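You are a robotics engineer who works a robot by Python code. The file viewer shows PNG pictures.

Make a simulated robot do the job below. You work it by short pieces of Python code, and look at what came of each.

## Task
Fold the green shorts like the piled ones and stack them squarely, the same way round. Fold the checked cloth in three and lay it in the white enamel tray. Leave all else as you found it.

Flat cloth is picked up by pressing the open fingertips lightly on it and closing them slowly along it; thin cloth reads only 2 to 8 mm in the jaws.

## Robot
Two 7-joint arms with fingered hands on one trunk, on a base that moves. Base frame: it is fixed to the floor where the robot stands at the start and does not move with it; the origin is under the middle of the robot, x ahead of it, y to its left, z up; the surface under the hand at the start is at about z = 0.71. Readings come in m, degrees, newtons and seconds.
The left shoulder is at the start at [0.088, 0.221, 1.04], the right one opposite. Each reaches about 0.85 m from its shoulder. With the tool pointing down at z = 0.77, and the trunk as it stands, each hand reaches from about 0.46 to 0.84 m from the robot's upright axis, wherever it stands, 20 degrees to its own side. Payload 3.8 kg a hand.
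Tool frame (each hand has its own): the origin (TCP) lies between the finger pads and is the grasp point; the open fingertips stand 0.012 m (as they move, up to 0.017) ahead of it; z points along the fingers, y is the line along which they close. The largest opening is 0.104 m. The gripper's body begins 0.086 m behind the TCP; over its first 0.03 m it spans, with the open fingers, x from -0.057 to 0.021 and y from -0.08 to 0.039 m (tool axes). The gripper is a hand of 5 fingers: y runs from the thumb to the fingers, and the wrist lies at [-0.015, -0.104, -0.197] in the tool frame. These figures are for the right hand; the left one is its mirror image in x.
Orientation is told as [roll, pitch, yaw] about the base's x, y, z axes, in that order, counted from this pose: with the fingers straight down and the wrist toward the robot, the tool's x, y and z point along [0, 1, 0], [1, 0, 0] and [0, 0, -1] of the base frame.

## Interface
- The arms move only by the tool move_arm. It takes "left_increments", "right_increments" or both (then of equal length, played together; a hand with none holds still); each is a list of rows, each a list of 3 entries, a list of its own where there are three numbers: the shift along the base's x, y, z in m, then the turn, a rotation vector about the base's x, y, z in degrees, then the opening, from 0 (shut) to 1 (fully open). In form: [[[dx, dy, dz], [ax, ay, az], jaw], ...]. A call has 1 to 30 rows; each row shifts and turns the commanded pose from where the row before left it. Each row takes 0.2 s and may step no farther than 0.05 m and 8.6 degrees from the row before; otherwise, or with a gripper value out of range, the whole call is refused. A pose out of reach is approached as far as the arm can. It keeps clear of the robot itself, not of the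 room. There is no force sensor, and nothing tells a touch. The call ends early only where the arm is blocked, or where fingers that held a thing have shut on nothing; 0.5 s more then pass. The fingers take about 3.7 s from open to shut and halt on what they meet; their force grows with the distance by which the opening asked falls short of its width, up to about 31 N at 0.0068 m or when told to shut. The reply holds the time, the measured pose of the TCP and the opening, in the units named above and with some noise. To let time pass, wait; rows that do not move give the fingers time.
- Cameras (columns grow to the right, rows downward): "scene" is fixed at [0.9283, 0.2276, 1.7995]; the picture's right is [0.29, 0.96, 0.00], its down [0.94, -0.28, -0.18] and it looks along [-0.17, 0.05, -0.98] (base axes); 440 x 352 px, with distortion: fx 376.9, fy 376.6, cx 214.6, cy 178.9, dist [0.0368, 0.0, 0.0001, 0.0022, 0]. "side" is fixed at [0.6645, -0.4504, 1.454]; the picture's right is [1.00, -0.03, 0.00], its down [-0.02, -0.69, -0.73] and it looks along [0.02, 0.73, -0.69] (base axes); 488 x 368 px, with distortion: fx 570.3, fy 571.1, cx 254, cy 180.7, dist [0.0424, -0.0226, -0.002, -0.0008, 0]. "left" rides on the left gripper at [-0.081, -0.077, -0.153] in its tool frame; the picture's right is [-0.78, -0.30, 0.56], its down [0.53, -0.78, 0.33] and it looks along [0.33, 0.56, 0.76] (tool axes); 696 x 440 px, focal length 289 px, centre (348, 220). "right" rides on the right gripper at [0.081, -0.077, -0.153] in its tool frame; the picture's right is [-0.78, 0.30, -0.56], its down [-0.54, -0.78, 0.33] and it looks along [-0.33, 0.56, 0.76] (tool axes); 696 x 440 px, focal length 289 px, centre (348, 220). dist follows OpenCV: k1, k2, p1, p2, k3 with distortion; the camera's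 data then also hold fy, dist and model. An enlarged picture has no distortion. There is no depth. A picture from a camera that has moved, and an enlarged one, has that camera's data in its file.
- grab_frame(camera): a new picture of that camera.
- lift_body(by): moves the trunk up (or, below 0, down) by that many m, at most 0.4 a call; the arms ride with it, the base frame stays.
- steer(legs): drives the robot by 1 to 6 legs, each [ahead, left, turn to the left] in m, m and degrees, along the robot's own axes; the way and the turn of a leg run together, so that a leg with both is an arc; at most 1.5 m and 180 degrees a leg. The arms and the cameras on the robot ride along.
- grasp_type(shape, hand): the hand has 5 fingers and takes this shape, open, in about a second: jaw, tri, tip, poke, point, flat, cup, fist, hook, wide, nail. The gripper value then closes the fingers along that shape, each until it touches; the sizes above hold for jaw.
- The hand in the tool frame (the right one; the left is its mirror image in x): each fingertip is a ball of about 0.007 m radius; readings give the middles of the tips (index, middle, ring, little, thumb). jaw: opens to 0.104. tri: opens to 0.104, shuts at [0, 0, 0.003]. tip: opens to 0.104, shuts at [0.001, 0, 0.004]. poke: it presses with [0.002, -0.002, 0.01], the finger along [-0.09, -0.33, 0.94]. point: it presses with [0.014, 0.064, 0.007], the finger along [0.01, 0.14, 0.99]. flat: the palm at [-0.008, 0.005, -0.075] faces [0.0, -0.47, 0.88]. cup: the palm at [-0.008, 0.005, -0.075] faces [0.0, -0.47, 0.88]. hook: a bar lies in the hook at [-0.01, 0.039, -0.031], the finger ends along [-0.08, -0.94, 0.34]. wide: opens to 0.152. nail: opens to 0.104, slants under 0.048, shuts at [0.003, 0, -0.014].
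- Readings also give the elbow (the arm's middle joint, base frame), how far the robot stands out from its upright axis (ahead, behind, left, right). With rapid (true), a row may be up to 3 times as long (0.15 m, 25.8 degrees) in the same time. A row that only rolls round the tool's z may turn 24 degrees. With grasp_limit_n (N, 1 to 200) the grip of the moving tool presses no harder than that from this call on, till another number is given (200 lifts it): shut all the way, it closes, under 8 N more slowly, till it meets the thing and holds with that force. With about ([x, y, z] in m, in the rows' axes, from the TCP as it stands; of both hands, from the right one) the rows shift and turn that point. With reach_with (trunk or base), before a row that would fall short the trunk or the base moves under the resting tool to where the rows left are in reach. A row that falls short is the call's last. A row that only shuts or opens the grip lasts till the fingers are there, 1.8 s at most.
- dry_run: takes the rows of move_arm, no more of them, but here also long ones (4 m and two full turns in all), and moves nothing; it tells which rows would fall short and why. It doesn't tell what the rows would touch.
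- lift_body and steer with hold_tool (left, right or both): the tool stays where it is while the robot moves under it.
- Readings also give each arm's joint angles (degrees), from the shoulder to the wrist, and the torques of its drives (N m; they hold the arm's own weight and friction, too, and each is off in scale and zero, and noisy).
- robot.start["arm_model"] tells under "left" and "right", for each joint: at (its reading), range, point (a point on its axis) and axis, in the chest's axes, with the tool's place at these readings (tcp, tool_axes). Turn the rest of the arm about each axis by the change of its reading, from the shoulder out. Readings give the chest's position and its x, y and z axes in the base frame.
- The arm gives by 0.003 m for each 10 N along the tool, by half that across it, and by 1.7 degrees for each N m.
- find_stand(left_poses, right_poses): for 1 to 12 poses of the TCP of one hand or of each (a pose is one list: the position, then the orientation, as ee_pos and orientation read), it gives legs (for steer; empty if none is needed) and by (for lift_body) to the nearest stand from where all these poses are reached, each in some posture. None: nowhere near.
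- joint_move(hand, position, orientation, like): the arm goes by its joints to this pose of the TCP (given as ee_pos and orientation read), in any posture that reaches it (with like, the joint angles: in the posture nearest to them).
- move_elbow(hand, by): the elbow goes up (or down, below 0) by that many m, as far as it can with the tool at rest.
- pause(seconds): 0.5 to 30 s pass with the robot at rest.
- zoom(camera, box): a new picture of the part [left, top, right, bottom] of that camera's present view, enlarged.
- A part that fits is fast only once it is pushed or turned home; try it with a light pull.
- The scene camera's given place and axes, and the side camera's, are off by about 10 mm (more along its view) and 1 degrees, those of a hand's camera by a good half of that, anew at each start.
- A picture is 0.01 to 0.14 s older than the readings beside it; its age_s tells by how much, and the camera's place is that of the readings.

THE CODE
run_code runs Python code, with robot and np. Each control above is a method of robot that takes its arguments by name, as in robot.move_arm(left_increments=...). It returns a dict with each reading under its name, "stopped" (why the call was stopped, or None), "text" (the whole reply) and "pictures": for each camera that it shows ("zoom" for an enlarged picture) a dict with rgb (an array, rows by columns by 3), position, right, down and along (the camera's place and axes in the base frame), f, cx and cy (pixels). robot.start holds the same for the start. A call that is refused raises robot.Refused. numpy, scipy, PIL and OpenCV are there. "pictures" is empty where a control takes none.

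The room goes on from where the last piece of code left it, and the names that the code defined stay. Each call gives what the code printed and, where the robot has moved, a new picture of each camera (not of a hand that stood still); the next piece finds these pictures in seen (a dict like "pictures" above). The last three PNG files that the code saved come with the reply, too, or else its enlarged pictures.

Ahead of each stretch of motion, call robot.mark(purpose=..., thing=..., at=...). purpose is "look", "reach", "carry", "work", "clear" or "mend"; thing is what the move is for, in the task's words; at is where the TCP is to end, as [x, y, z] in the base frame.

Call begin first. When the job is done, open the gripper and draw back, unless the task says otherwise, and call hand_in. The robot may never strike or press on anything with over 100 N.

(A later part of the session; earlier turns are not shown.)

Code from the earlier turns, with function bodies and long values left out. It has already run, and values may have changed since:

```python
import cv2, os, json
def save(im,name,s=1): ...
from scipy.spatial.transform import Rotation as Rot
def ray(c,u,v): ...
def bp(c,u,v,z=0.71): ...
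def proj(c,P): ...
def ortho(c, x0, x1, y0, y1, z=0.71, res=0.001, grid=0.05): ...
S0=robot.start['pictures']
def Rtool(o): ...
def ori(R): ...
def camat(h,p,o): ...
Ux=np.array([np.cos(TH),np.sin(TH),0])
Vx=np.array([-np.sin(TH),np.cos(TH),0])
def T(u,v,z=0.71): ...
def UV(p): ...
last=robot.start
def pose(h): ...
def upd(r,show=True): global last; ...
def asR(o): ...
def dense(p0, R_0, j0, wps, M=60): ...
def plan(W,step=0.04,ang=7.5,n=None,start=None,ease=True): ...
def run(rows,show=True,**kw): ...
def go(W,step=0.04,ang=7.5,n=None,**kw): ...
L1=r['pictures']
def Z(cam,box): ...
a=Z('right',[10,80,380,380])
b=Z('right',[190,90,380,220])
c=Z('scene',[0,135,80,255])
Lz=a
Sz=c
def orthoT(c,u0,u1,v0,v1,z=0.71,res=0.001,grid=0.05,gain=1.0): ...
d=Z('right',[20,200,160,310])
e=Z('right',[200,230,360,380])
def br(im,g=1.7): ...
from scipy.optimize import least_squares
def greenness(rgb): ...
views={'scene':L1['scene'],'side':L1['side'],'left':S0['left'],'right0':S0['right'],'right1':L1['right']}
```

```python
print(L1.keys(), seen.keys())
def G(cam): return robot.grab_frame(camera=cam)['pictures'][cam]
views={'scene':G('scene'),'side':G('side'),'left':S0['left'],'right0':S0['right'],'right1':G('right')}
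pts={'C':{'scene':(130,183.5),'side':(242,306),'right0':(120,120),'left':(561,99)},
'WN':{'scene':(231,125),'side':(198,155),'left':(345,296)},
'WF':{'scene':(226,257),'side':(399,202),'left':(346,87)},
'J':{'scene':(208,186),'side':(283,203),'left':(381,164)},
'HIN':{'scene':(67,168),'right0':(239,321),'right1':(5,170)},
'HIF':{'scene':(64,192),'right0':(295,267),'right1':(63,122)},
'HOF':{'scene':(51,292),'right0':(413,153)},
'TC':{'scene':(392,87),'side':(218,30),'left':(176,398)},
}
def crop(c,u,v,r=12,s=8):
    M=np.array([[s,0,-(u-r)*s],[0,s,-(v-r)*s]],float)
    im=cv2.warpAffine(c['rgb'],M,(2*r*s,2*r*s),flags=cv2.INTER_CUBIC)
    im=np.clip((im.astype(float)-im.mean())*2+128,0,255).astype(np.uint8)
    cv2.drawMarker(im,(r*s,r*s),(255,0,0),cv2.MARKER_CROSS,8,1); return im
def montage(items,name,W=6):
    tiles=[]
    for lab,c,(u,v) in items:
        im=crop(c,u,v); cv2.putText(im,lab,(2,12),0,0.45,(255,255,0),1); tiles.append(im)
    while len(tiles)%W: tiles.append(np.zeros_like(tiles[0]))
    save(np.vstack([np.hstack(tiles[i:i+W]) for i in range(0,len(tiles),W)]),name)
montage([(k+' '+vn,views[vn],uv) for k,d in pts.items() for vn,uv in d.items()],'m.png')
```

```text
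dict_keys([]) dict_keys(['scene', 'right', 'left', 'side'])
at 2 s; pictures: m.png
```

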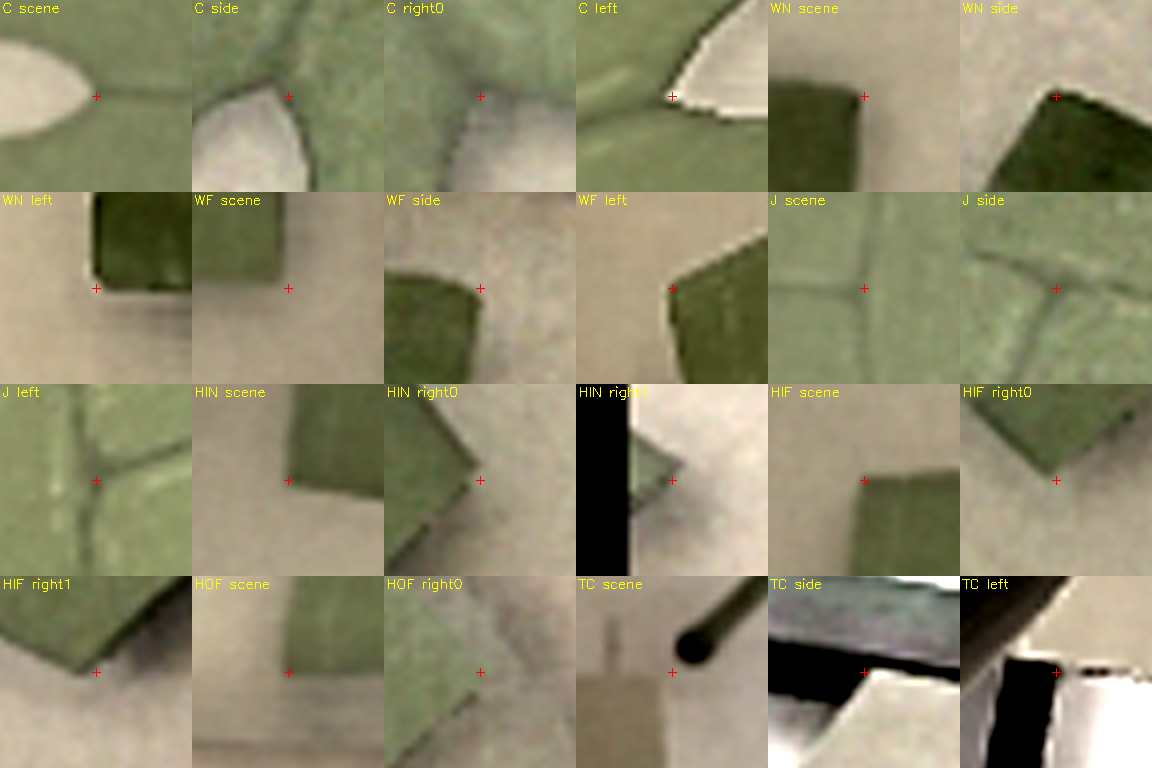

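```python
pts={'C':{'scene':(129.8,183.0),'side':(240.3,304),'right0':(119.3,119.5),'left':(560.3,99.6)},
'WN':{'scene':(230.6,124.1),'side':(198,154),'left':(344.7,296)},
'WF':{'scene':(225.4,256.2),'side':(399.3,202.8),'left':(345.5,87)},
'J':{'scene':(208.2,186.5),'side':(283.5,202.7),'left':(380.7,163.3)},
'HIN':{'scene':(66.8,168.4),'right0':(238.7,319.3),'right1':(6.2,168)},
'HIF':{'scene':(63.6,191.8),'right0':(294.3,266.6),'right1':(61.3,122.2)},
'HOF':{'scene':(50.4,292.3),'right0':(414.5,153)},
'TC':{'scene':(390.7,87.4),'side':(218.7,29.5),'left':(176.5,398)},
}
def tips(r,h): return np.array(r[h+'_ee_pos'])+np.array(r[h+'_fingertips'])@Rtool(r[h+'_orientation']).T
def mark_on(c,P,s=2,col=(255,0,0)):
    im=cv2.resize(c['rgb'],None,fx=s,fy=s,interpolation=cv2.INTER_CUBIC)
    for i,(u,v) in enumerate(proj(c,P)):
        q=(int((u+.5)*s),int((v+.5)*s)); cv2.drawMarker(im,q,col,cv2.MARKER_CROSS,10,1); cv2.putText(im,str(i),(q[0]+5,q[1]-5),0,0.45,col,1)
    return im
za=Z('scene',[165,60,245,130]); zb=Z('side',[95,50,215,140]); zc=Z('left',[270,160,430,400])
save(mark_on(za,tips(last,'left')),'a.png');save(mark_on(zb,tips(last,'left')),'b.png');save(mark_on(zc,tips(last,'left'),1.5),'c.png')
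```

```text
at 2 s; pictures: a.png, b.png, c.png
```

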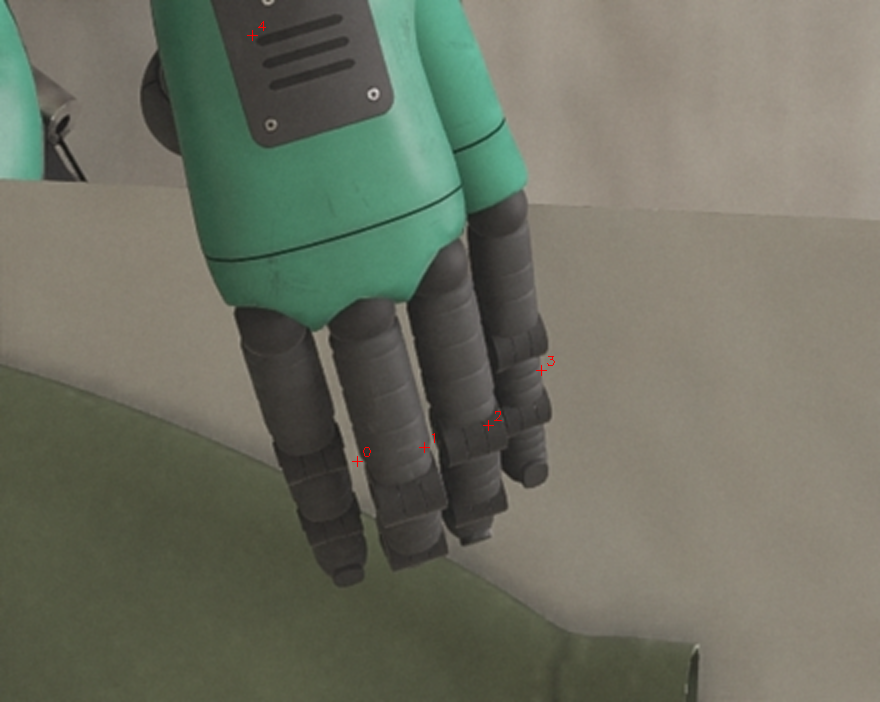

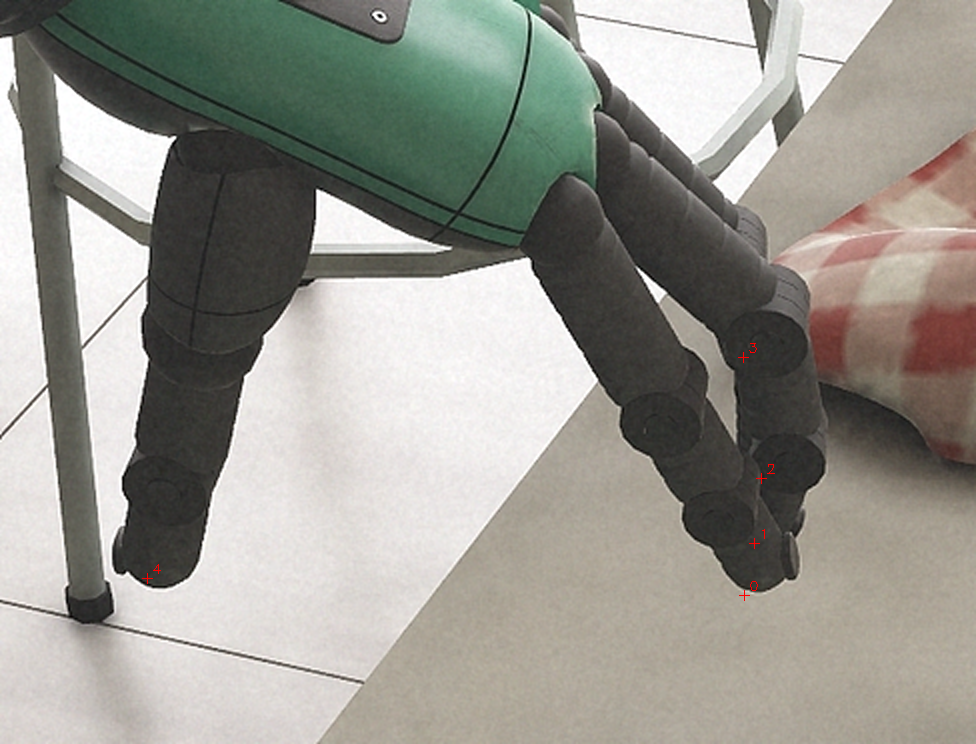

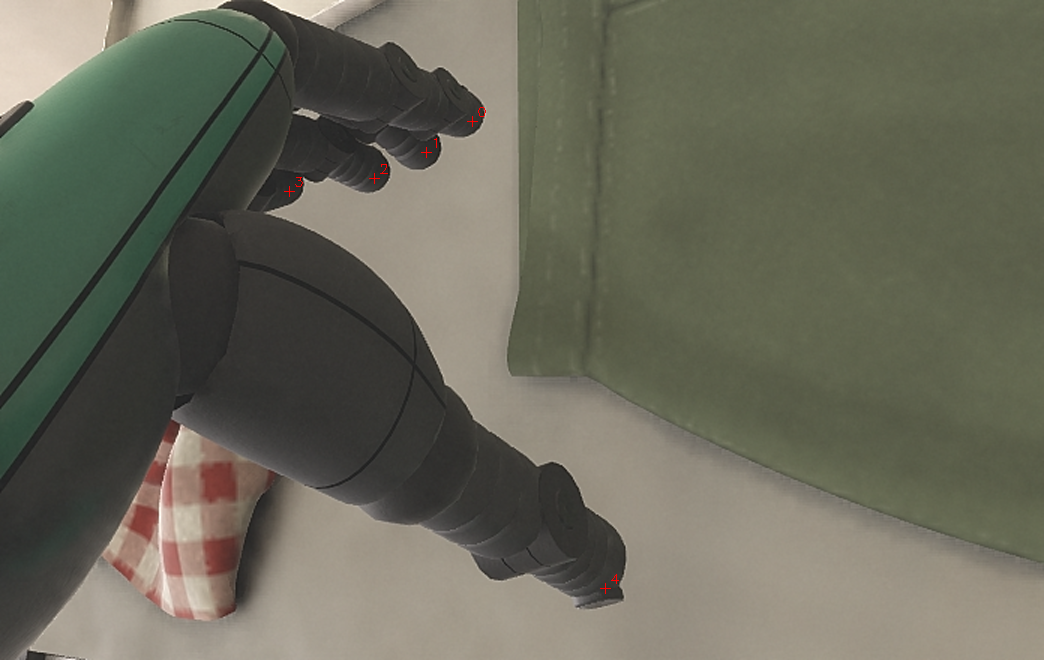

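```python
obs=[(k,vn.rstrip('01'),views[vn],np.array(uv,float),0.7) for k,d in pts.items() for vn,uv in d.items()]
TL=tips(last,'left')
known=[(TL[0],'scene',za,np.array([345,557])/2,4),(TL[3],'scene',za,np.array([527,462])/2,4),
 (TL[4],'side',zb,np.array([160,555])/2,5),(TL[0],'side',zb,np.array([757,560])/2,5),
 (TL[0],'left',zc,np.array([465,117])/1.5,2),(TL[1],'left',zc,np.array([420,148])/1.5,2),(TL[2],'left',zc,np.array([369,172])/1.5,2)]
CN=['scene','side','left','right']
def corr(c,x):
    A=np.array([c['right'],c['down'],c['along']]).T
    A2=A@Rot.from_rotvec(x[3:6]).as_matrix(); d=dict(c)
    d['position']=np.array(c['position'])+A@x[:3]; d['right'],d['down'],d['along']=A2.T; return d
def BA(obs,known,flat,zprior=(0.715,0.01)):
    names=sorted({o[0] for o in obs})
    P0={n:np.mean([bp(o[2],*o[3],0.715) for o in obs if o[0]==n],0) for n in names}
    def res(x):
        cx={n:x[6*i:6*i+6] for i,n in enumerate(CN)}; zt=x[24]; P={n:x[25+3*i:28+3*i] for i,n in enumerate(names)}
        r=[]
        for n,cn,c,uv,s in obs: r+=list((proj(corr(c,cx[cn]),P[n])[0]-uv)/s)
        for p,cn,c,uv,s in known: r+=list((proj(corr(c,cx[cn]),p)[0]-uv)/s)
        for n in CN:
            k=1 if n in('scene','side') else 0.5
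            r+=list(cx[n][:3]/(k*np.array([.007,.007,.012])))+list(cx[n][3:]/np.radians(0.7*k))
        for n in names:
            if n in flat: r.append((P[n][2]-zt-flat[n][0])/flat[n][1])
        r.append((zt-zprior[0])/zprior[1]); return np.array(r)
    x0=np.r_[np.zeros(24),0.71,np.concatenate([P0[n] for n in names])]
    s=least_squares(res,x0,x_scale=0.01,loss='soft_l1',f_scale=2); x=s.x
    cov=np.linalg.inv(s.jac.T@s.jac)
    print('cost',s.cost,'zt',x[24],'+-',np.sqrt(cov[24,24]))
    for i,n in enumerate(CN): print(n,x[6*i:6*i+3],np.degrees(x[6*i+3:6*i+6]))
    for i,n in enumerate(names): print(n,x[25+3*i:28+3*i],UV(x[25+3*i:28+3*i]))
    print(np.round(s.fun[:2*(len(obs)+len(known))],1))
    return {n:x[6*i:6*i+6] for i,n in enumerate(CN)},x[24]
flat={k:(0.006,0.002) for k in pts}; flat['TC']=(0,0.001)
CX,ZT=BA(obs,known,flat,(0.71,0.006))
def C(cam,c): return corr(c,CX[cam])
save(orthoT(C('scene',views['scene']),0.2,1.05,-0.15,1.1,z=ZT+.005,res=0.001),'a.png')
```

```text
cost 87.34258935594059 zt 0.7091323411386414 +- 0.0024928631797157923
scene [-0.0024 -0.0068  0.0103] [1.0982 0.2366 0.9927]
side [ 0.0001 -0.0043  0.0164] [-0.5201 -0.4446  0.1837]
left [ 0.004   0.0008 -0.006 ] [-0.1747 -0.4512  0.8622]
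right [-0.0088  0.0028  0.017 ] [-0.1044 -0.2444  0.2199]
C [0.6507 0.0582 0.7129] [0.5972 0.2648 0.7129]
HIF [ 0.6155 -0.1302  0.7144] [0.6246 0.0751 0.7144]
HIN [ 0.552  -0.1061  0.7148] [0.5568 0.0775 0.7148]
HOF [ 0.8784 -0.2291  0.7162] [0.9053 0.0661 0.7162]
J [0.7315 0.2681 0.7153] [0.6061 0.4895 0.7153]
TC [0.603  0.8902 0.7079] [0.284  1.037  0.7079]
WF [0.9343 0.2558 0.718 ] [0.802  0.5432 0.718 ]
WN [0.575  0.3952 0.7221] [0.417  0.5594 0.7221]
[  1.1  -0.2  -1.3   0.3  -0.2   0.5  -1.   -2.1   2.9   0.7   0.8  -0.3   1.9   0.7   0.2   0.5   0.1   0.1   0.5   0.7  -0.6   0.8   0.5  -1.3   0.8   0.6
   0.2  -0.7  -0.2   0.3   0.2  -0.6   0.5  -1.3   0.2  -0.1   0.2  -0.1  -0.7   0.4  -0.7   0.   -0.9  -0.9  -1.    0.7 -25.8  -1.8  -0.9   0.1  -0.7   0.2
   0.1  -0.3   1.    0.7  -0.2   0.1   0.1   0.2   0.3   0.7]
at 2 s; pictures: a.png
```

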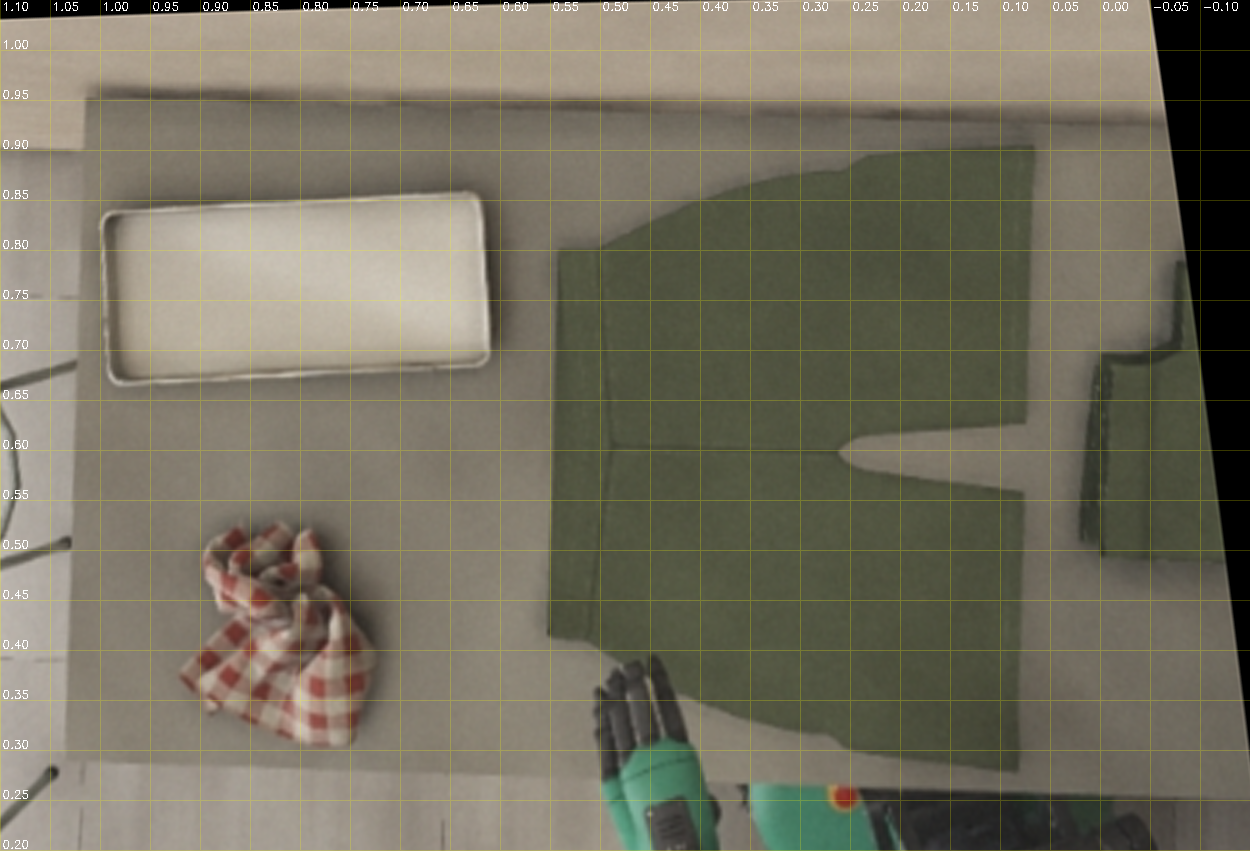

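```python
zr=Z('right',[290,160,450,420]); save(mark_on(zr,tips(last,'right'),1.5),'c.png')
obs=[o for o in obs if not(o[0]=='TC' and o[1]=='left')]
CX,ZT=BA(obs,known,flat,(0.71,0.004))
TH=np.radians(-20.8)
Ux=np.array([np.cos(TH),np.sin(TH),0]); Vx=np.array([-np.sin(TH),np.cos(TH),0])
zs=Z('scene',[30,60,260,310])
save(orthoT(C('scene',zs),0.22,0.98,0.0,0.65,z=ZT+.006,res=0.0008,gain=1.4),'a.png')
```

```text
cost 18.131273898234088 zt 0.7123666489358204 +- 0.0021671788477973285
scene [-0.0024 -0.0072  0.0012] [0.9514 0.2013 1.1369]
side [-0.0039 -0.0006  0.0127] [-0.3089 -0.1202  0.1326]
left [ 0.0011  0.0012 -0.0061] [ 0.0416  0.3169 -0.2938]
right [-0.0034  0.0022  0.0155] [-0.1325 -0.2221  0.3632]
C [0.6527 0.0548 0.717 ] [0.6002 0.2622 0.717 ]
HIF [ 0.6171 -0.1339  0.7177] [0.6273 0.0721 0.7177]
HIN [ 0.5534 -0.1096  0.718 ] [0.5592 0.0746 0.718 ]
HOF [ 0.8806 -0.2339  0.7196] [0.909  0.0624 0.7196]
J [0.7328 0.2659 0.7169] [0.608  0.4879 0.7169]
TC [0.6091 0.8911 0.7123] [0.2894 1.0399 0.7123]
WF [0.9369 0.2548 0.7192] [0.8048 0.5432 0.7192]
WN [0.5753 0.3922 0.722 ] [0.4182 0.5566 0.722 ]
[ 0.7 -0.1 -0.3 -0.4 -0.   0.3 -0.2 -0.7  1.5  0.6 -0.5  1.6 -0.2  0.1  0.6 -0.2  0.2  0.1  0.5  0.  -1.1  0.4  0.1 -0.9  0.1  0.2  0.1 -0.3 -0.1  0.3  0.2
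 -0.6  0.4 -1.   0.2 -0.   0.1 -0.1 -0.6  0.4 -0.7  0.1 -0.2 -0.3  0.3 -0.2 -0.6 -0.1 -0.7  0.1 -0.1 -0.4  0.7  0.7  0.1  0.3  0.   0.1 -0.   0.2]
at 2 s; pictures: c.png, a.png
```

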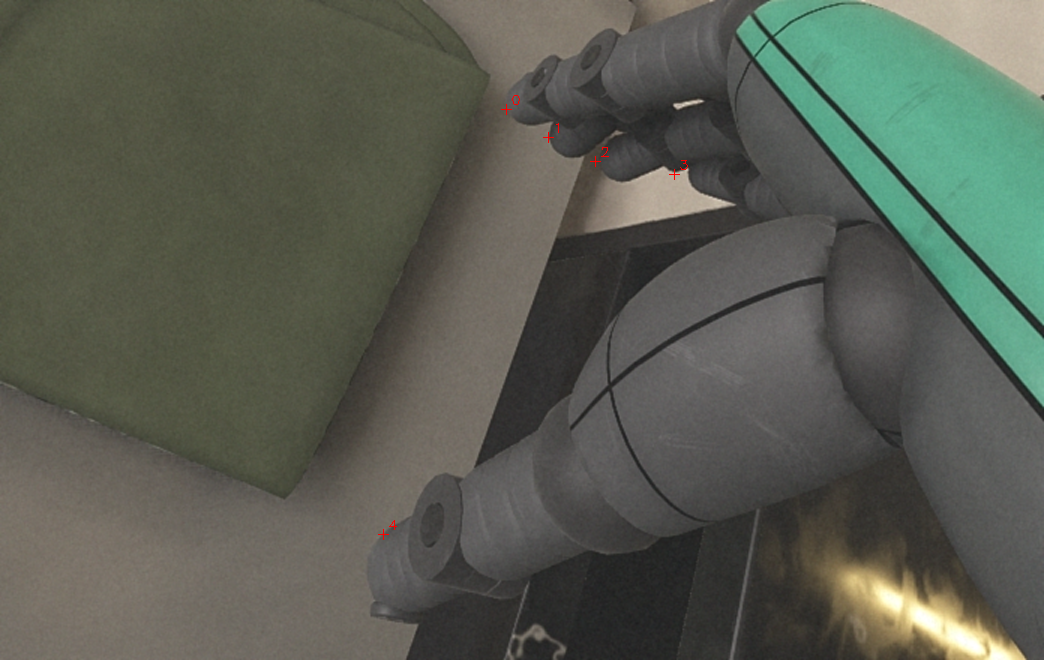

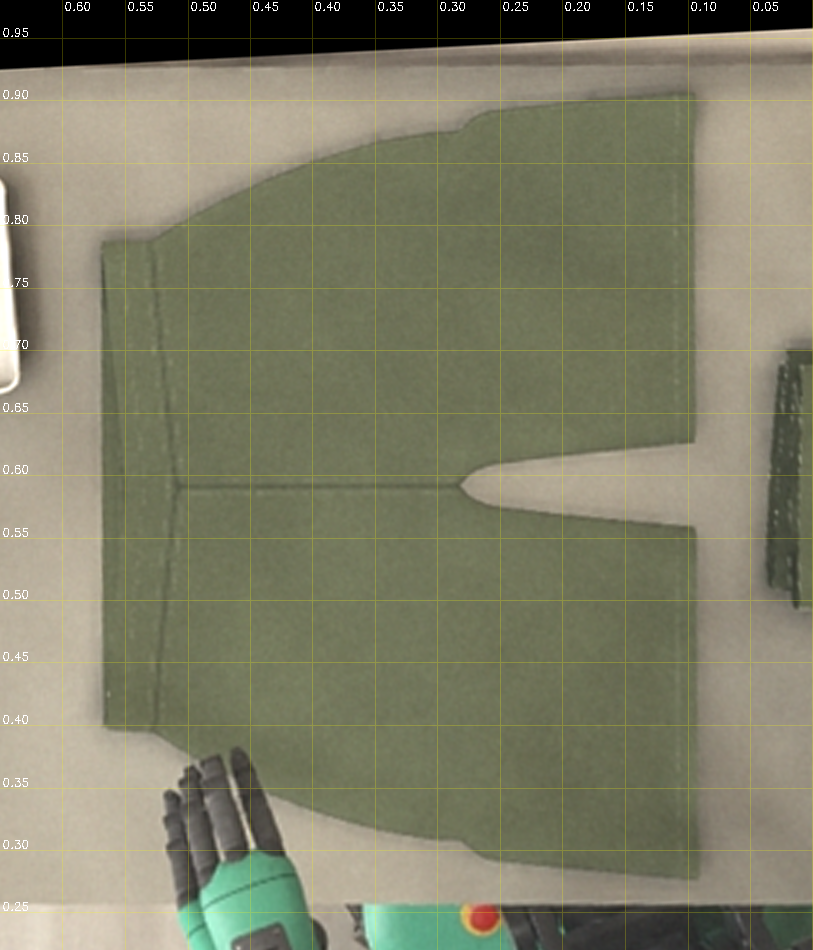

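```python
TR=tips(last,'right')
known+= [(TR[0],'right',zr,np.array([527,103])/1.5,2),(TR[1],'right',zr,np.array([571,135])/1.5,2),(TR[2],'right',zr,np.array([623,159])/1.5,2),(TR[4],'right',zr,np.array([402,560])/1.5,8)]
CX,ZT=BA(obs,known,flat,(0.71,0.004))
AM=robot.start['arm_model']
def fk(h,q,full=False):
    m=AM[h]; R=np.eye(3); t=np.zeros(3); pts_=[];axs=[]
    for i in range(7):
        a=np.array(m['axis'][i]);a/=np.linalg.norm(a);p=np.array(m['point'][i])
        pts_.append(R@p+t);axs.append(R@a)
        Ri=Rot.from_rotvec(a*np.radians(q[i]-m['at'][i])).as_matrix()
        t=R@(p-Ri@p)+t; R=R@Ri
    out=(R@np.array(m['tcp'])+t, R@np.array(m['tool_axes']).T)
    return out+(np.array(pts_),np.array(axs)) if full else out
def chest_now(): return np.array(last['chest position']),np.array(last['chest axes']).T
cp,cR=chest_now()
for h in('left','right'):
    p,R=fk(h,last[h+'_joint angles']); print(cp+cR@p,last[h+'_ee_pos'],ori(cR@R))
def ik(h,p,R,ch,q0,it=60,margin=3):
    cp,cR=ch; pc=cR.T@(np.array(p)-cp); Rc=cR.T@R
    lo,hi=np.array(AM[h]['range']).T; lo=lo+margin;hi=hi-margin; q=np.clip(np.array(q0,float),lo,hi)
    for k in range(it):
        pp,RR,P,A=fk(h,q,True)
        e=np.r_[pc-pp,0.25*Rot.from_matrix(Rc@RR.T).as_rotvec()]
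        if np.linalg.norm(e)<5e-4: break
        J=np.vstack([np.cross(A,pp-P).T,0.25*A.T])
        for _ in range(3):
            dq=np.degrees(J.T@np.linalg.solve(J@J.T+1e-4*np.eye(6),e))
            bad=((q<=lo+1e-6)&(dq<0))|((q>=hi-1e-6)&(dq>0))
            if not (bad&(np.abs(J).sum(0)>0)).any(): break
            J[:,bad]=0
        dq*=min(1,20/(np.abs(dq).max()+1e-9)); q=np.clip(q+dq,lo,hi)
    return q,np.linalg.norm(e),cp+cR@P[3]
def chest_at(u,v,hd=0,dz=0,pitch=15.8,dx=0):
    Rb=Rot.from_euler('z',np.degrees(TH)+hd,degrees=True).as_matrix()
    return T(u,v,1.05+dz)+Rb@np.array([0.0454+dx,0,0]), Rb@Rot.from_euler('y',pitch,degrees=True).as_matrix()
def O(roll=0,pitch=0,yaw=0): return Rtool([roll,pitch,yaw+np.degrees(TH)])
q_home={h:np.array(robot.start[h+'_joint angles']) for h in('left','right')}
for ub in (0,-0.05,-0.1,-0.15,-0.2):
    ch=chest_at(ub,0.33)
    out=[]
    for yaw in (0,30,45,60,90):
        q,e,el=ik('right',T(0.305,0.12,0.72),O(0,0,yaw),ch,q_home['right']); out.append('%d:%.3f'%(yaw,e))
    for pit in (0,-20,-35):
        q,e,el=ik('right',T(0.86,0.12,0.735),O(0,pit,0),ch,q_home['right']); out.append('far p%d:%.3f'%(pit,e))
    print(ub,out)
```

```text
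cost 19.426936098904243 zt 0.7133876278687786 +- 0.0018762697232702604
scene [-0.0022 -0.0073  0.0051] [0.9996 0.2102 1.0399]
side [-0.004  -0.0012  0.0177] [-0.2814 -0.1471  0.0461]
left [ 0.0012  0.0011 -0.0046] [ 0.0032  0.225  -0.3368]
right [-0.0042  0.0002  0.0145] [-0.1073 -0.2803  0.2069]
C [0.6526 0.0568 0.7181] [0.5899 0.2849 0.7181]
HIF [ 0.6177 -0.1318  0.7185] [0.6242 0.0962 0.7185]
HIN [ 0.554  -0.1076  0.7188] [0.5562 0.0961 0.7188]
HOF [ 0.8804 -0.2304  0.721 ] [0.9048 0.0972 0.721 ]
J [0.732  0.2666 0.718 ] [0.5896 0.5092 0.718 ]
TC [0.608  0.8892 0.7133] [0.2526 1.0471 0.7133]
WF [0.9352 0.256  0.7203] [0.7833 0.5714 0.7203]
WN [0.5752 0.3918 0.7232] [0.3986 0.5705 0.7232]
[ 0.9 -0.2 -0.4 -0.6  0.1  0.5 -0.2 -0.7  1.4  0.7 -0.5  1.6 -0.2  0.2  0.6 -0.3  0.2  0.1  0.4  0.  -1.1  0.3  0.1 -0.9  0.1  0.2  0.1 -0.3 -0.1  0.3  0.1
 -0.6  0.4 -0.9  0.2  0.   0.1 -0.2 -0.6  0.5 -0.8  0.1 -0.2 -0.2  0.2 -0.2 -0.8 -0.  -0.7  0.2 -0.3 -0.3  0.8  0.8  0.2  0.2  0.1  0.1 -0.1  0.2 -0.1 -0.1
  0.3 -0.5 -0.4 -0.1 -0.1  0.8]
[0.5196 0.2913 0.8941] [0.52, 0.2917, 0.8941] [-0.22    0.2824 -0.2325]
[ 0.4602 -0.3708  0.9711] [0.4604, -0.3698, 0.9708] [  0.1234   7.7446 -21.1227]
0 ['0:0.089', '30:0.060', '45:0.041', '60:0.022', '90:0.000', 'far p0:0.065', 'far p-20:0.011', 'far p-35:0.000']
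-0.05 ['0:0.053', '30:0.028', '45:0.010', '60:0.000', '90:0.000', 'far p0:0.115', 'far p-20:0.059', 'far p-35:0.042']
-0.1 ['0:0.014', '30:0.000', '45:0.000', '60:0.000', '90:0.000', 'far p0:0.164', 'far p-20:0.120', 'far p-35:0.090']
-0.15 ['0:0.000', '30:0.000', '45:0.000', '60:0.000', '90:0.000', 'far p0:0.212', 'far p-20:0.150', 'far p-35:0.138']
-0.2 ['0:0.000', '30:0.000', '45:0.000', '60:0.000', '90:0.000', 'far p0:0.259', 'far p-20:0.195', 'far p-35:0.187']
at 2 s; pictures: none, as the robot has not moved
```

```python
def dry(W):
    rows={}
    for h,ws in W.items():
        p,R=pose(h); rr=[]
        for w in ws:
            R2=asR(w[1]); rr.append([(np.array(w[0])-p).tolist(),Rot.from_matrix(R2@R.T).as_rotvec(degrees=True).tolist(),w[2]]); p,R=np.array(w[0]),R2
        rows[h+'_increments']=rr
    return robot.dry_run(**rows)
for x,pit in [(0.82,0),(0.86,0),(0.90,0),(0.86,-20),(0.9,-20),(0.95,-20)]:
    print(x,pit,dry({'right':[([x,-0.21,0.735],[0,pit,0],1)]})['text'].split('right fingertips')[0])
    print('   FS',robot.find_stand(right_poses=[[x,-0.21,0.735,0,pit,0]])['text'])
for x,yaw in [(0.42,0),(0.38,0),(0.34,0),(0.30,0),(0.34,45),(0.30,90)]:
    print(x,yaw,dry({'right':[([x,-0.21,0.72],[0,0,yaw],1)]})['text'].split('right fingertips')[0])
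```

```text
0.82 0 right hand would fall short: row 1 (row 1: the arm is stretched; short by 0.017 m and 1.0 degrees; the last pose is in reach with the trunk moved by -0.05 m; with reach_with the robot looks for a place from which the rows are in reach)

   FS legs: [[0.0, 0.0, 30.0]]
by: -0.1
0.86 0 right hand would fall short: row 1 (row 1: the arm is stretched; short by 0.065 m and 3.0 degrees; the last pose is in reach with the trunk moved by -0.1 m; with reach_with the robot looks for a place from which the rows are in reach)

   FS legs: [[0.075, 0.075, 0.0], [0.0, 0.0, 15.0]]
by: -0.1
0.9 0 right hand would fall short: row 1 (row 1: the arm is stretched; short by 0.111 m and 5.0 degrees; no clear posture reaches the last pose from here; it does with the base 0.2 m ahead and 0.0 to the left; with reach_with the robot looks for a place from which the rows are in reach)

   FS legs: [[0.075, 0.075, 0.0], [0.0, 0.0, 30.0]]
by: -0.1
0.86 -20 right hand would fall short: row 1 (row 1: the arm is stretched; short by 0.004 m and 0.0 degrees; the last pose is in reach with the trunk moved by -0.1 m; with reach_with the robot looks for a place from which the rows are in reach)

   FS legs: [[0.075, 0.075, 0.0]]
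by: -0.1
0.9 -20 right hand would fall short: row 1 (row 1: the arm is stretched; short by 0.051 m and 3.0 degrees; the last pose is in reach with the trunk moved by -0.1 m; with reach_with the robot looks for a place from which the rows are in reach)

   FS legs: [[0.075, 0.075, 0.0], [0.0, 0.0, 15.0]]
by: -0.1
0.95 -20 right hand would fall short: row 1 (row 1: the arm is stretched; short by 0.11 m and 7.0 degrees; no clear posture reaches the last pose from here; it does with the base 0.2 m ahead and 0.0 to the left; with reach_with the robot looks for a place from which the rows are in reach)

   FS legs: [[0.075, 0.075, 0.0], [0.0, 0.0, 30.0]]
by: -0.1
0.42 0 every row is in reach

0.38 0 right hand would fall short: row 1 (row 1: joint 4 at its end (1 is at the shoulder); short by 0.153 m and 12.0 degrees; the last pose is in reach with the trunk moved by 0.05 m; with reach_with the robot looks for a place from which the rows are in reach)

0.34 0 right hand would fall short: row 1 (row 1: joint 4 at its end (1 is at the shoulder); short by 0.19 m and 13.0 degrees; the last pose is in reach with the trunk moved by 0.1 m; with reach_with the robot looks for a place from which the rows are in reach)

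0.3 0 right hand would fall short: row 1 (row 1: joint 4 at its end (1 is at the shoulder); short by 0.219 m and 15.0 degrees; the last pose is in reach with the trunk moved by 0.1 m; with reach_with the robot looks for a place from which the rows are in reach)

0.34 45 right hand would fall short: row 1 (row 1: joint 4 at its end (1 is at the shoulder); short by 0.152 m and 31.0 degrees; the last pose is in reach with the trunk moved by 0.05 m; with reach_with the robot looks for a place from which the rows are in reach)

0.3 90 every row is in reach
at 2 s; pictures: scene, side
```

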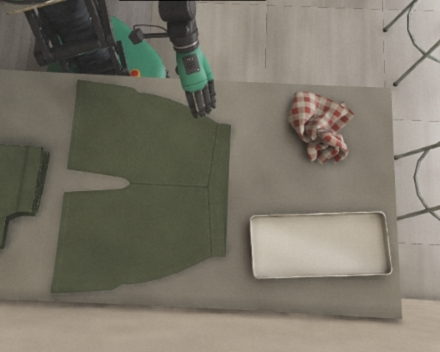

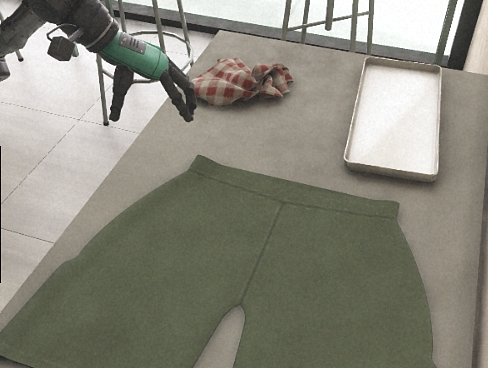

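```python
a=Z('scene',[10,0,190,100]); 
im=mark_on(C('scene',a),[[0,0,0.713],[0.1,0,0.713],[0.2,0,0.713],[0.3,0,0.713],[0.2,0,0.4],[0.3,0,0.4],[0.3,0,0.2],[0.2,0,0.2],[0,0,0]],2.5)
save(np.clip(im*1.6,0,255).astype(np.uint8),'a.png')
print(robot.start['text'][:1500])
```

```text
time: 0.0
left_ee_pos: [0.5198, 0.2916, 0.8946]
left_orientation: [-0.2, 0.3, -0.2]
left_gripper_width: 0.1037
left_shape: jaw
left_fingertips: [[-0.0061, 0.0582, 0.0031], [0.0112, 0.0593, 0.0035], [0.028, 0.0599, -0.0004], [0.0425, 0.057, -0.0197], [-0.0002, -0.0596, 0.0017]]
left_joint angles: [43.6, 55.1, -6.8, 124.2, 52.5, -96.2, 31.4]
left_joint torques: [10.04, 6.89, 6.81, 2.4, -0.39, 0.65, 0.01]
left_elbow: [0.193, 0.4579, 0.903]
right_ee_pos: [0.5839, -0.136, 0.8363]
right_orientation: [0.1, -0.3, 0.3]
right_gripper_width: 0.1037
right_shape: jaw
right_fingertips: [[0.0061, 0.0574, 0.0029], [-0.0113, 0.0588, 0.0036], [-0.0279, 0.0593, 0.0001], [-0.0429, 0.0566, -0.0192], [0.0, -0.0595, 0.0019]]
right_joint angles: [54.7, 25.3, -29.5, 112.0, 23.2, -99.4, 35.3]
right_joint torques: [13.27, 1.28, 5.48, 4.43, -0.45, 0.65, -0.02]
right_elbow: [0.2769, -0.333, 0.845]
trunk travel left (down, up): [-0.131, 0.325]
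robot x, y, heading: [0.0041, -0.0025, -0.1]
stands out: [0.66, 0.32, 0.54, 0.41]
chest position: [0.0495, -0.0001, 1.0503]
chest axes: [[0.9621, 0.0, -0.2727], [0.0, 1.0, -0.0001], [0.2727, 0.0, 0.9621]]
at 2 s; pictures: a.png
```

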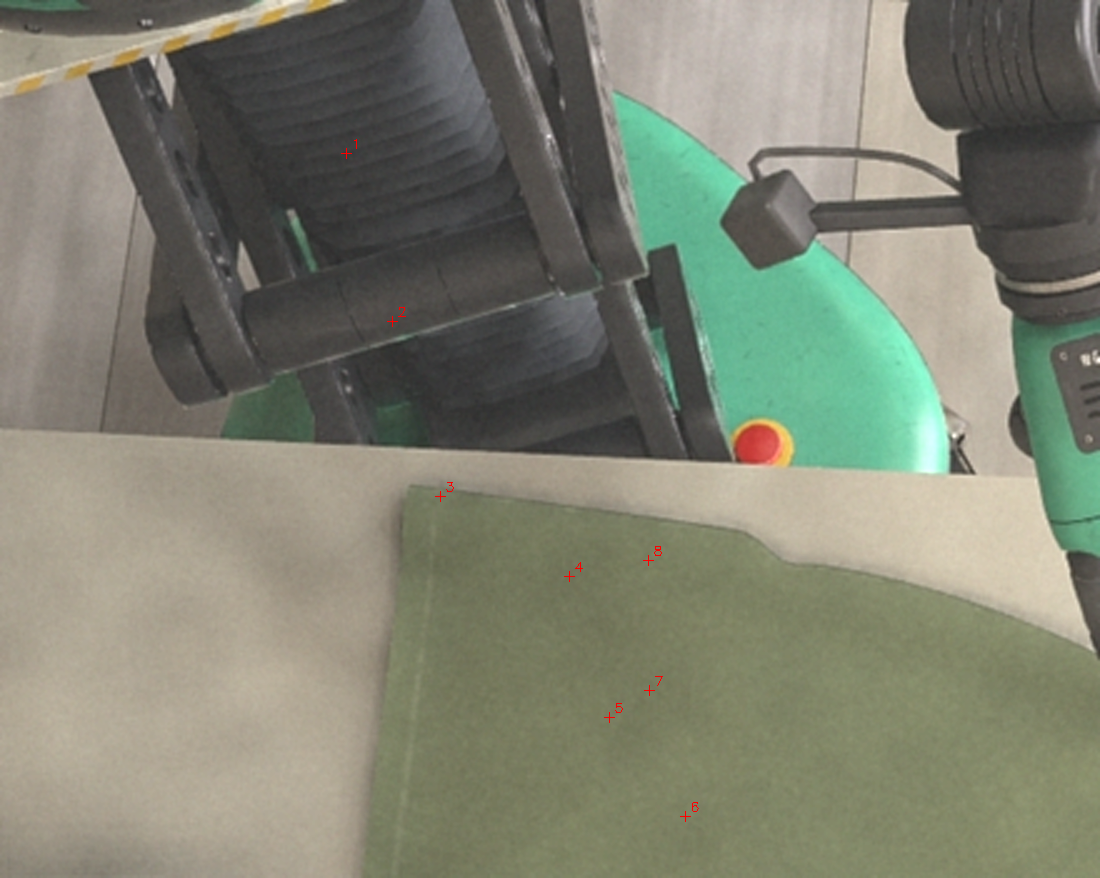

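```python
def leg_to(u,v,hd=0):
    x,y,h=last['robot x, y, heading']; tgt=T(u,v)[:2]; th=np.radians(np.degrees(TH)+hd-h); hr=np.radians(h)
    d=np.array([[np.cos(hr),np.sin(hr)],[-np.sin(hr),np.cos(hr)]])@(tgt-[x,y])
    if abs(th)>1e-4:
        Vm=np.array([[np.sin(th),-(1-np.cos(th))],[1-np.cos(th),np.sin(th)]])/th; d=np.linalg.solve(Vm,d)
    return [float(d[0]),float(d[1]),float(np.degrees(th))]
def baseUV():
    x,y,h=last['robot x, y, heading']; return np.r_[UV([x,y,0])[:2],h-np.degrees(TH)]
def drive(legs,**kw):
    r=robot.steer(legs=legs,**kw); upd(r); print('baseUV',baseUV()); 
    if r['stopped']: print(r['text'][:500])
    return r
lg=leg_to(-0.145,0.333); print(lg)
robot.mark(purpose='reach',thing='green shorts',at=T(0.312,0.123,0.73).tolist())
r=drive([lg])
```

```text
[-0.08777565623429912, 0.3572872901784264, -20.7]
t 5.3 stopped None base [-0.0181, 0.3605, -20.9] chest [0.0244, 0.3479, 1.0497] [-0.131, 0.326]
  left [0.5676, 0.4532, 0.8945] UV [0.3697 0.6252 0.8945] [-0.2, 0.2, -21.0] 0.1037 [43.8, 55.1, -6.8, 124.3, 52.6, -96.4, 31.4]
  right [0.2768, -0.1433, 0.9709] UV [ 0.3096 -0.0357  0.9709] [0.0, 7.8, -41.8] 0.1037 [52.8, 81.0, -7.6, 122.0, 74.9, -101.7, 50.1]
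baseUV [-0.1449  0.3306 -0.1   ]
at 5 s; pictures: scene, right, left, side
```

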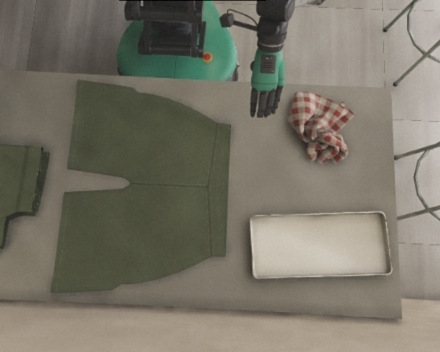

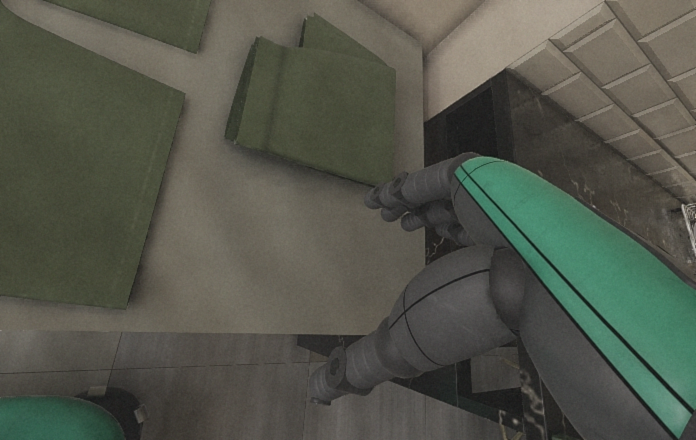

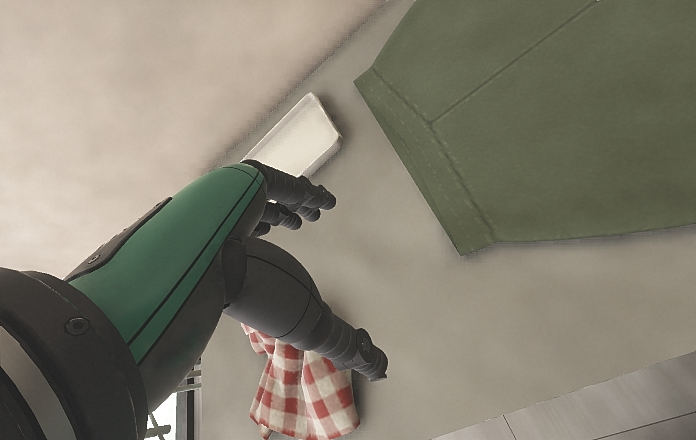

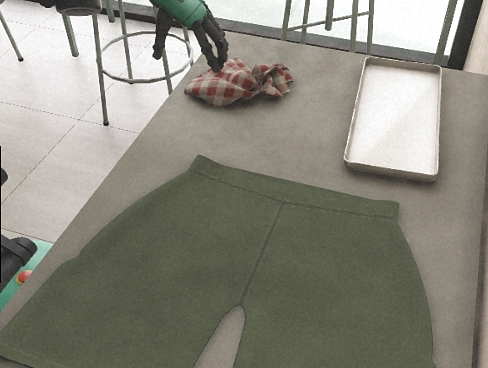

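```python
views['right2']=seen['right']; views['left2']=seen['left']
Pz2=Z('right',[210,0,420,200]); save(br(Pz2),'a.png',1.7)
new={'HIN':{'right2':(185,93)},'HIF':{'right2':(197,53)},'HON':{'right2':(127,309),'scene':(77,80)},'WN':{'left2':(462,256)},'WF':{'left2':(353,81)},'J':{'left2':(430,124)}}
montage([(k+' '+vn,views[vn],uv) for k,d in new.items() for vn,uv in d.items()],'m.png')
```

```text
at 5 s; pictures: a.png, m.png
```

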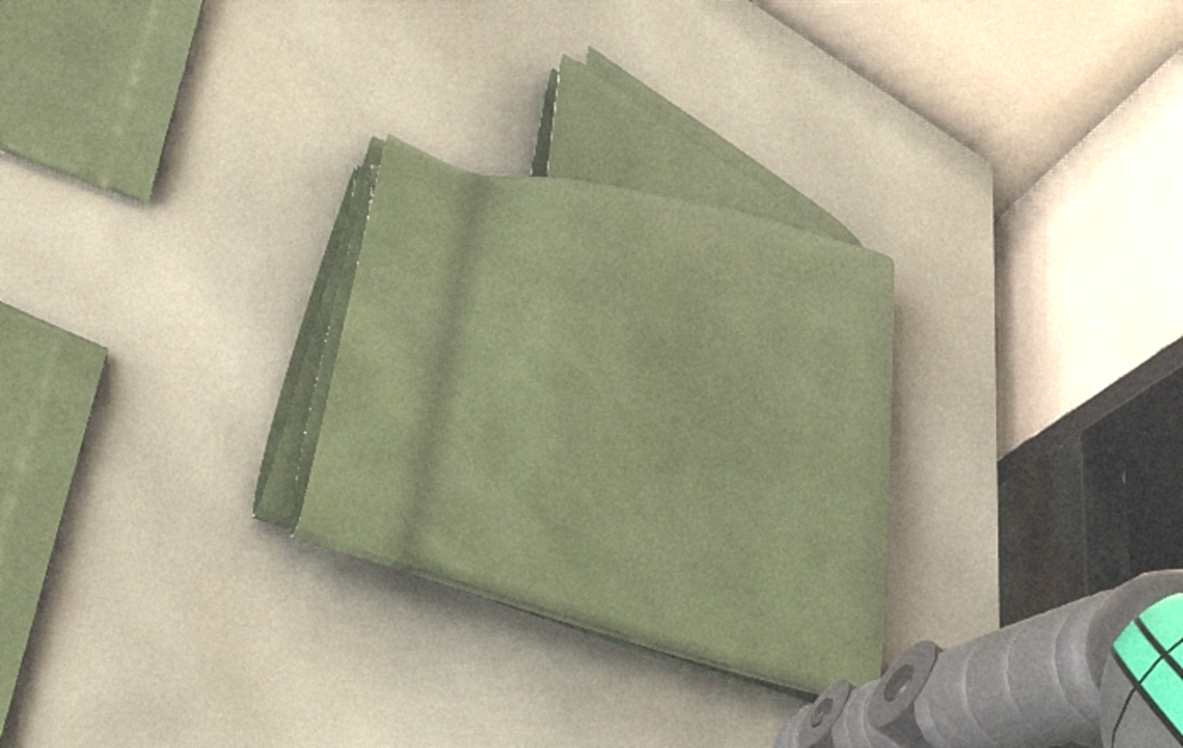

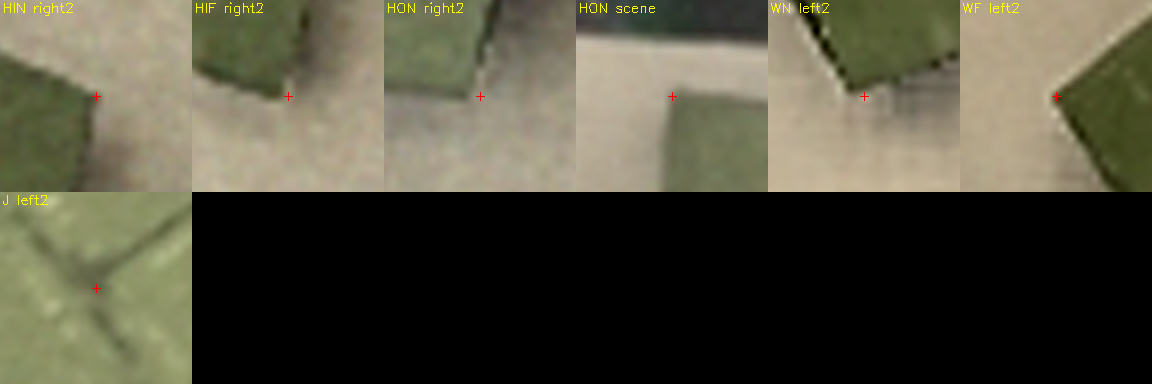

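```python
new={'HIN':{'right2':(185,92.8)},'HIF':{'right2':(196,53.6)},'HON':{'right2':(125.6,309.8),'scene':(76.8,79.6)},'WN':{'left2':(460.4,255.7)},'WF':{'left2':(353,81.3)},'J':{'left2':(429.5,122.8)}}
obs+=[(k,vn.rstrip('012'),views[vn],np.array(uv,float),0.9) for k,d in new.items() for vn,uv in d.items()]
flat['HON']=(0.006,0.002)
def add(n,cn,c,uv,s,sig=1.5): obs.append((n,cn,c,(np.array(uv,float)+0.5)/s-0.5,sig))
add('P_wn','right',Lz,(72,408),1.6);add('P_wn','right',Pz2,(294,537),1.7);add('P_wn','scene',Sz,(298,68),2,3)
add('P_wf','right',Lz,(399,89),1.6);add('P_wf','right',Pz2,(389,135),1.7);add('P_wf','scene',Sz,(238,447),2,3)
add('P_h1','right',Lz,(602,64),1.6);add('P_h1','right',Pz2,(562,55),1.7);add('P_h1','scene',Sz,(68,645),2,3)
add('P_h2','right',Lz,(633,60),1.6);add('P_h2','right',Pz2,(589,47),1.7);add('P_h2','scene',Sz,(38,682),2,3)
add('P_ff','right',Lz,(836,258),1.6);add('P_ff','right',Pz2,(892,260),1.7)
add('P_lown','right',Lz,(74,374),1.6);add('P_lown','right',Pz2,(254,517),1.7);add('P_lown','scene',Sz,(335,100),2,3)
add('TR','right',Lz,(970,192),1.6);add('TR','right',Pz2,(991,165),1.7); flat['TR']=(0,0.001)
CX,ZT=BA(obs,known,flat,(0.71,0.004))
print(UV(bp(C('right',Lz),649/1.6,648/1.6,0.755)))
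```

```text
cost 29.28749659205725 zt 0.7111925884357688 +- 0.001388001746485864
scene [-0.0045 -0.01   -0.0012] [0.7421 0.4021 1.1535]
side [-0.004  -0.0008  0.0112] [-0.297  -0.0378  0.0131]
left [ 0.0011  0.0015 -0.0041] [ 0.1186  0.2349 -0.3508]
right [-0.0041 -0.0011  0.0165] [-0.4687 -0.227   0.3413]
C [0.6544 0.0558 0.7161] [0.592  0.2845 0.7161]
HIF [ 0.6192 -0.1333  0.7157] [0.6262 0.0953 0.7157]
HIN [ 0.5554 -0.1087  0.7159] [0.5578 0.0956 0.7159]
HOF [ 0.8821 -0.2337  0.7182] [0.9076 0.0948 0.7182]
HON [ 0.2916 -0.008   0.7175] [0.2754 0.0961 0.7175]
J [0.7348 0.2674 0.7157] [0.5919 0.5109 0.7157]
P_ff [ 0.6285 -0.5011  0.7404] [ 0.7655 -0.2453  0.7404]
P_h1 [ 0.7186 -0.3278  0.7305] [ 0.7882 -0.0513  0.7305]
P_h2 [ 0.7309 -0.3466  0.7278] [ 0.8063 -0.0644  0.7278]
P_lown [ 0.4885 -0.1461  0.7174] [0.5086 0.0369 0.7174]
P_wf [ 0.6547 -0.2298  0.732 ] [0.6936 0.0177 0.732 ]
P_wn [ 0.473  -0.1547  0.7333] [0.4971 0.0234 0.7333]
TC [0.6103 0.8948 0.7111] [0.2528 1.0532 0.7111]
TR [ 0.741  -0.654   0.7113] [ 0.9249 -0.3483  0.7113]
WF [0.9391 0.2561 0.7185] [0.787  0.5729 0.7185]
WN [0.5763 0.392  0.7221] [0.3996 0.5711 0.7221]
[ 0.8  0.1 -0.1 -0.7 -0.2  0.8 -0.3 -0.9  0.6  0.6 -0.7  1.8  0.  -0.1  0.7 -0.2  0.1  0.3  0.3 -0.1 -0.9  0.6  0.4 -0.9 -0.4  0.3  0.4  0.1  0.1  0.3 -0.3
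 -0.6  0.7 -0.5  0.3  0.1 -0.2 -0.4 -0.4  0.3 -0.5  0.1 -0.3 -0.4  0.4 -0.3  0.7  0.2  0.7  0.1  0.4 -0.2  1.6 -1.  -0.4  0.4  0.   0.1  0.8 -0.2  0.1 -0.2
  0.1  0.   0.5 -0.8 -0.6  0.7  0.1 -0.3 -0.4  1.3 -0.2 -0.9  0.1  0.6 -0.5  0.1 -0.2 -0.3 -0.1  0.2 -0.6  0.2 -0.1 -0.2  0.1  0.1  0.  -0.4  0.3  0.2  0.6
 -0.8  0.5  0.5 -0.6 -0.2 -1.3 -0.3 -1.3 -0.  -0.4 -0.4  0.2  0.8  0.3  0.2  0.1  0.1 -0.1  0.3 -0.4 -0.2  0.2 -0.6 -0.3 -0.2 -0.2  1.4]
[ 0.4991 -0.235   0.755 ]
at 5 s; pictures: none, as the robot has not moved
```

```python
gR=T(0.313,0.125,0.745); gL=T(0.435,0.546,0.745)
W={'right':[(T(0.315,0.10,0.83),O(0,2,-4),0.55),(gR,O(),0.43)],'left':[(T(0.42,0.56,0.80),O(),0.55),(gL,O(),0.43)]}
rows=plan(W,step=0.035)
print(robot.dry_run(**rows)['text'][:300])
robot.mark(purpose='reach',thing='green shorts',at=gR.tolist())
r=run(rows)
for h in('left','right'): print(r[h+'_fingertips'],r[h+'_joint torques'],UV(r[h+'_elbow']))
```

```text
every row is in reach
left fingertips at the last pose, as now bent (base frame): [[0.652, 0.329, 0.742], [0.659, 0.345, 0.741], [0.666, 0.36, 0.745], [0.669, 0.375, 0.764], [0.545, 0.376, 0.744]]
right fingertips at the last pose, as now bent (base frame): [[0.393, -0.01, 0.742], [0.388, -0.026, 0.
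t 7.7 stopped None base [-0.0182, 0.3602, -20.9] chest [0.0242, 0.347, 1.0498] [-0.131, 0.326]
  left [0.5997, 0.3551, 0.7451] UV [0.4345 0.5449 0.7451] [-0.2, 0.3, -21.1] 0.041 [43.2, 40.4, -28.7, 110.1, 29.6, -80.4, 34.8]
  right [0.3367, 0.0049, 0.7446] UV [0.313  0.1241 0.7446] [0.1, -0.1, -20.9] 0.0395 [32.9, 65.1, -34.0, 136.4, 32.0, -76.1, 57.6]
[[-0.0063, 0.0237, 0.0028], [0.0108, 0.0282, 0.0026], [0.0269, 0.0305, -0.0007], [0.0418, 0.0319, -0.0121], [-0.0006, -0.023, 0.0018]] [11.83, 4.7, 6.75, 5.38, -0.47, 0.74, 0.07] [0.0672 0.7327 0.845 ]
[[0.0062, 0.0241, 0.0043], [-0.0109, 0.0282, 0.0031], [-0.0263, 0.03, -0.0001], [-0.0422, 0.0323, -0.0126], [0.0014, -0.0226, 0.0018]] [7.49, 7.25, 7.33, 3.79, -0.65, 0.44, 0.03] [ 0.001  -0.1461  0.9141]
at 8 s; pictures: scene, right, left, side
```

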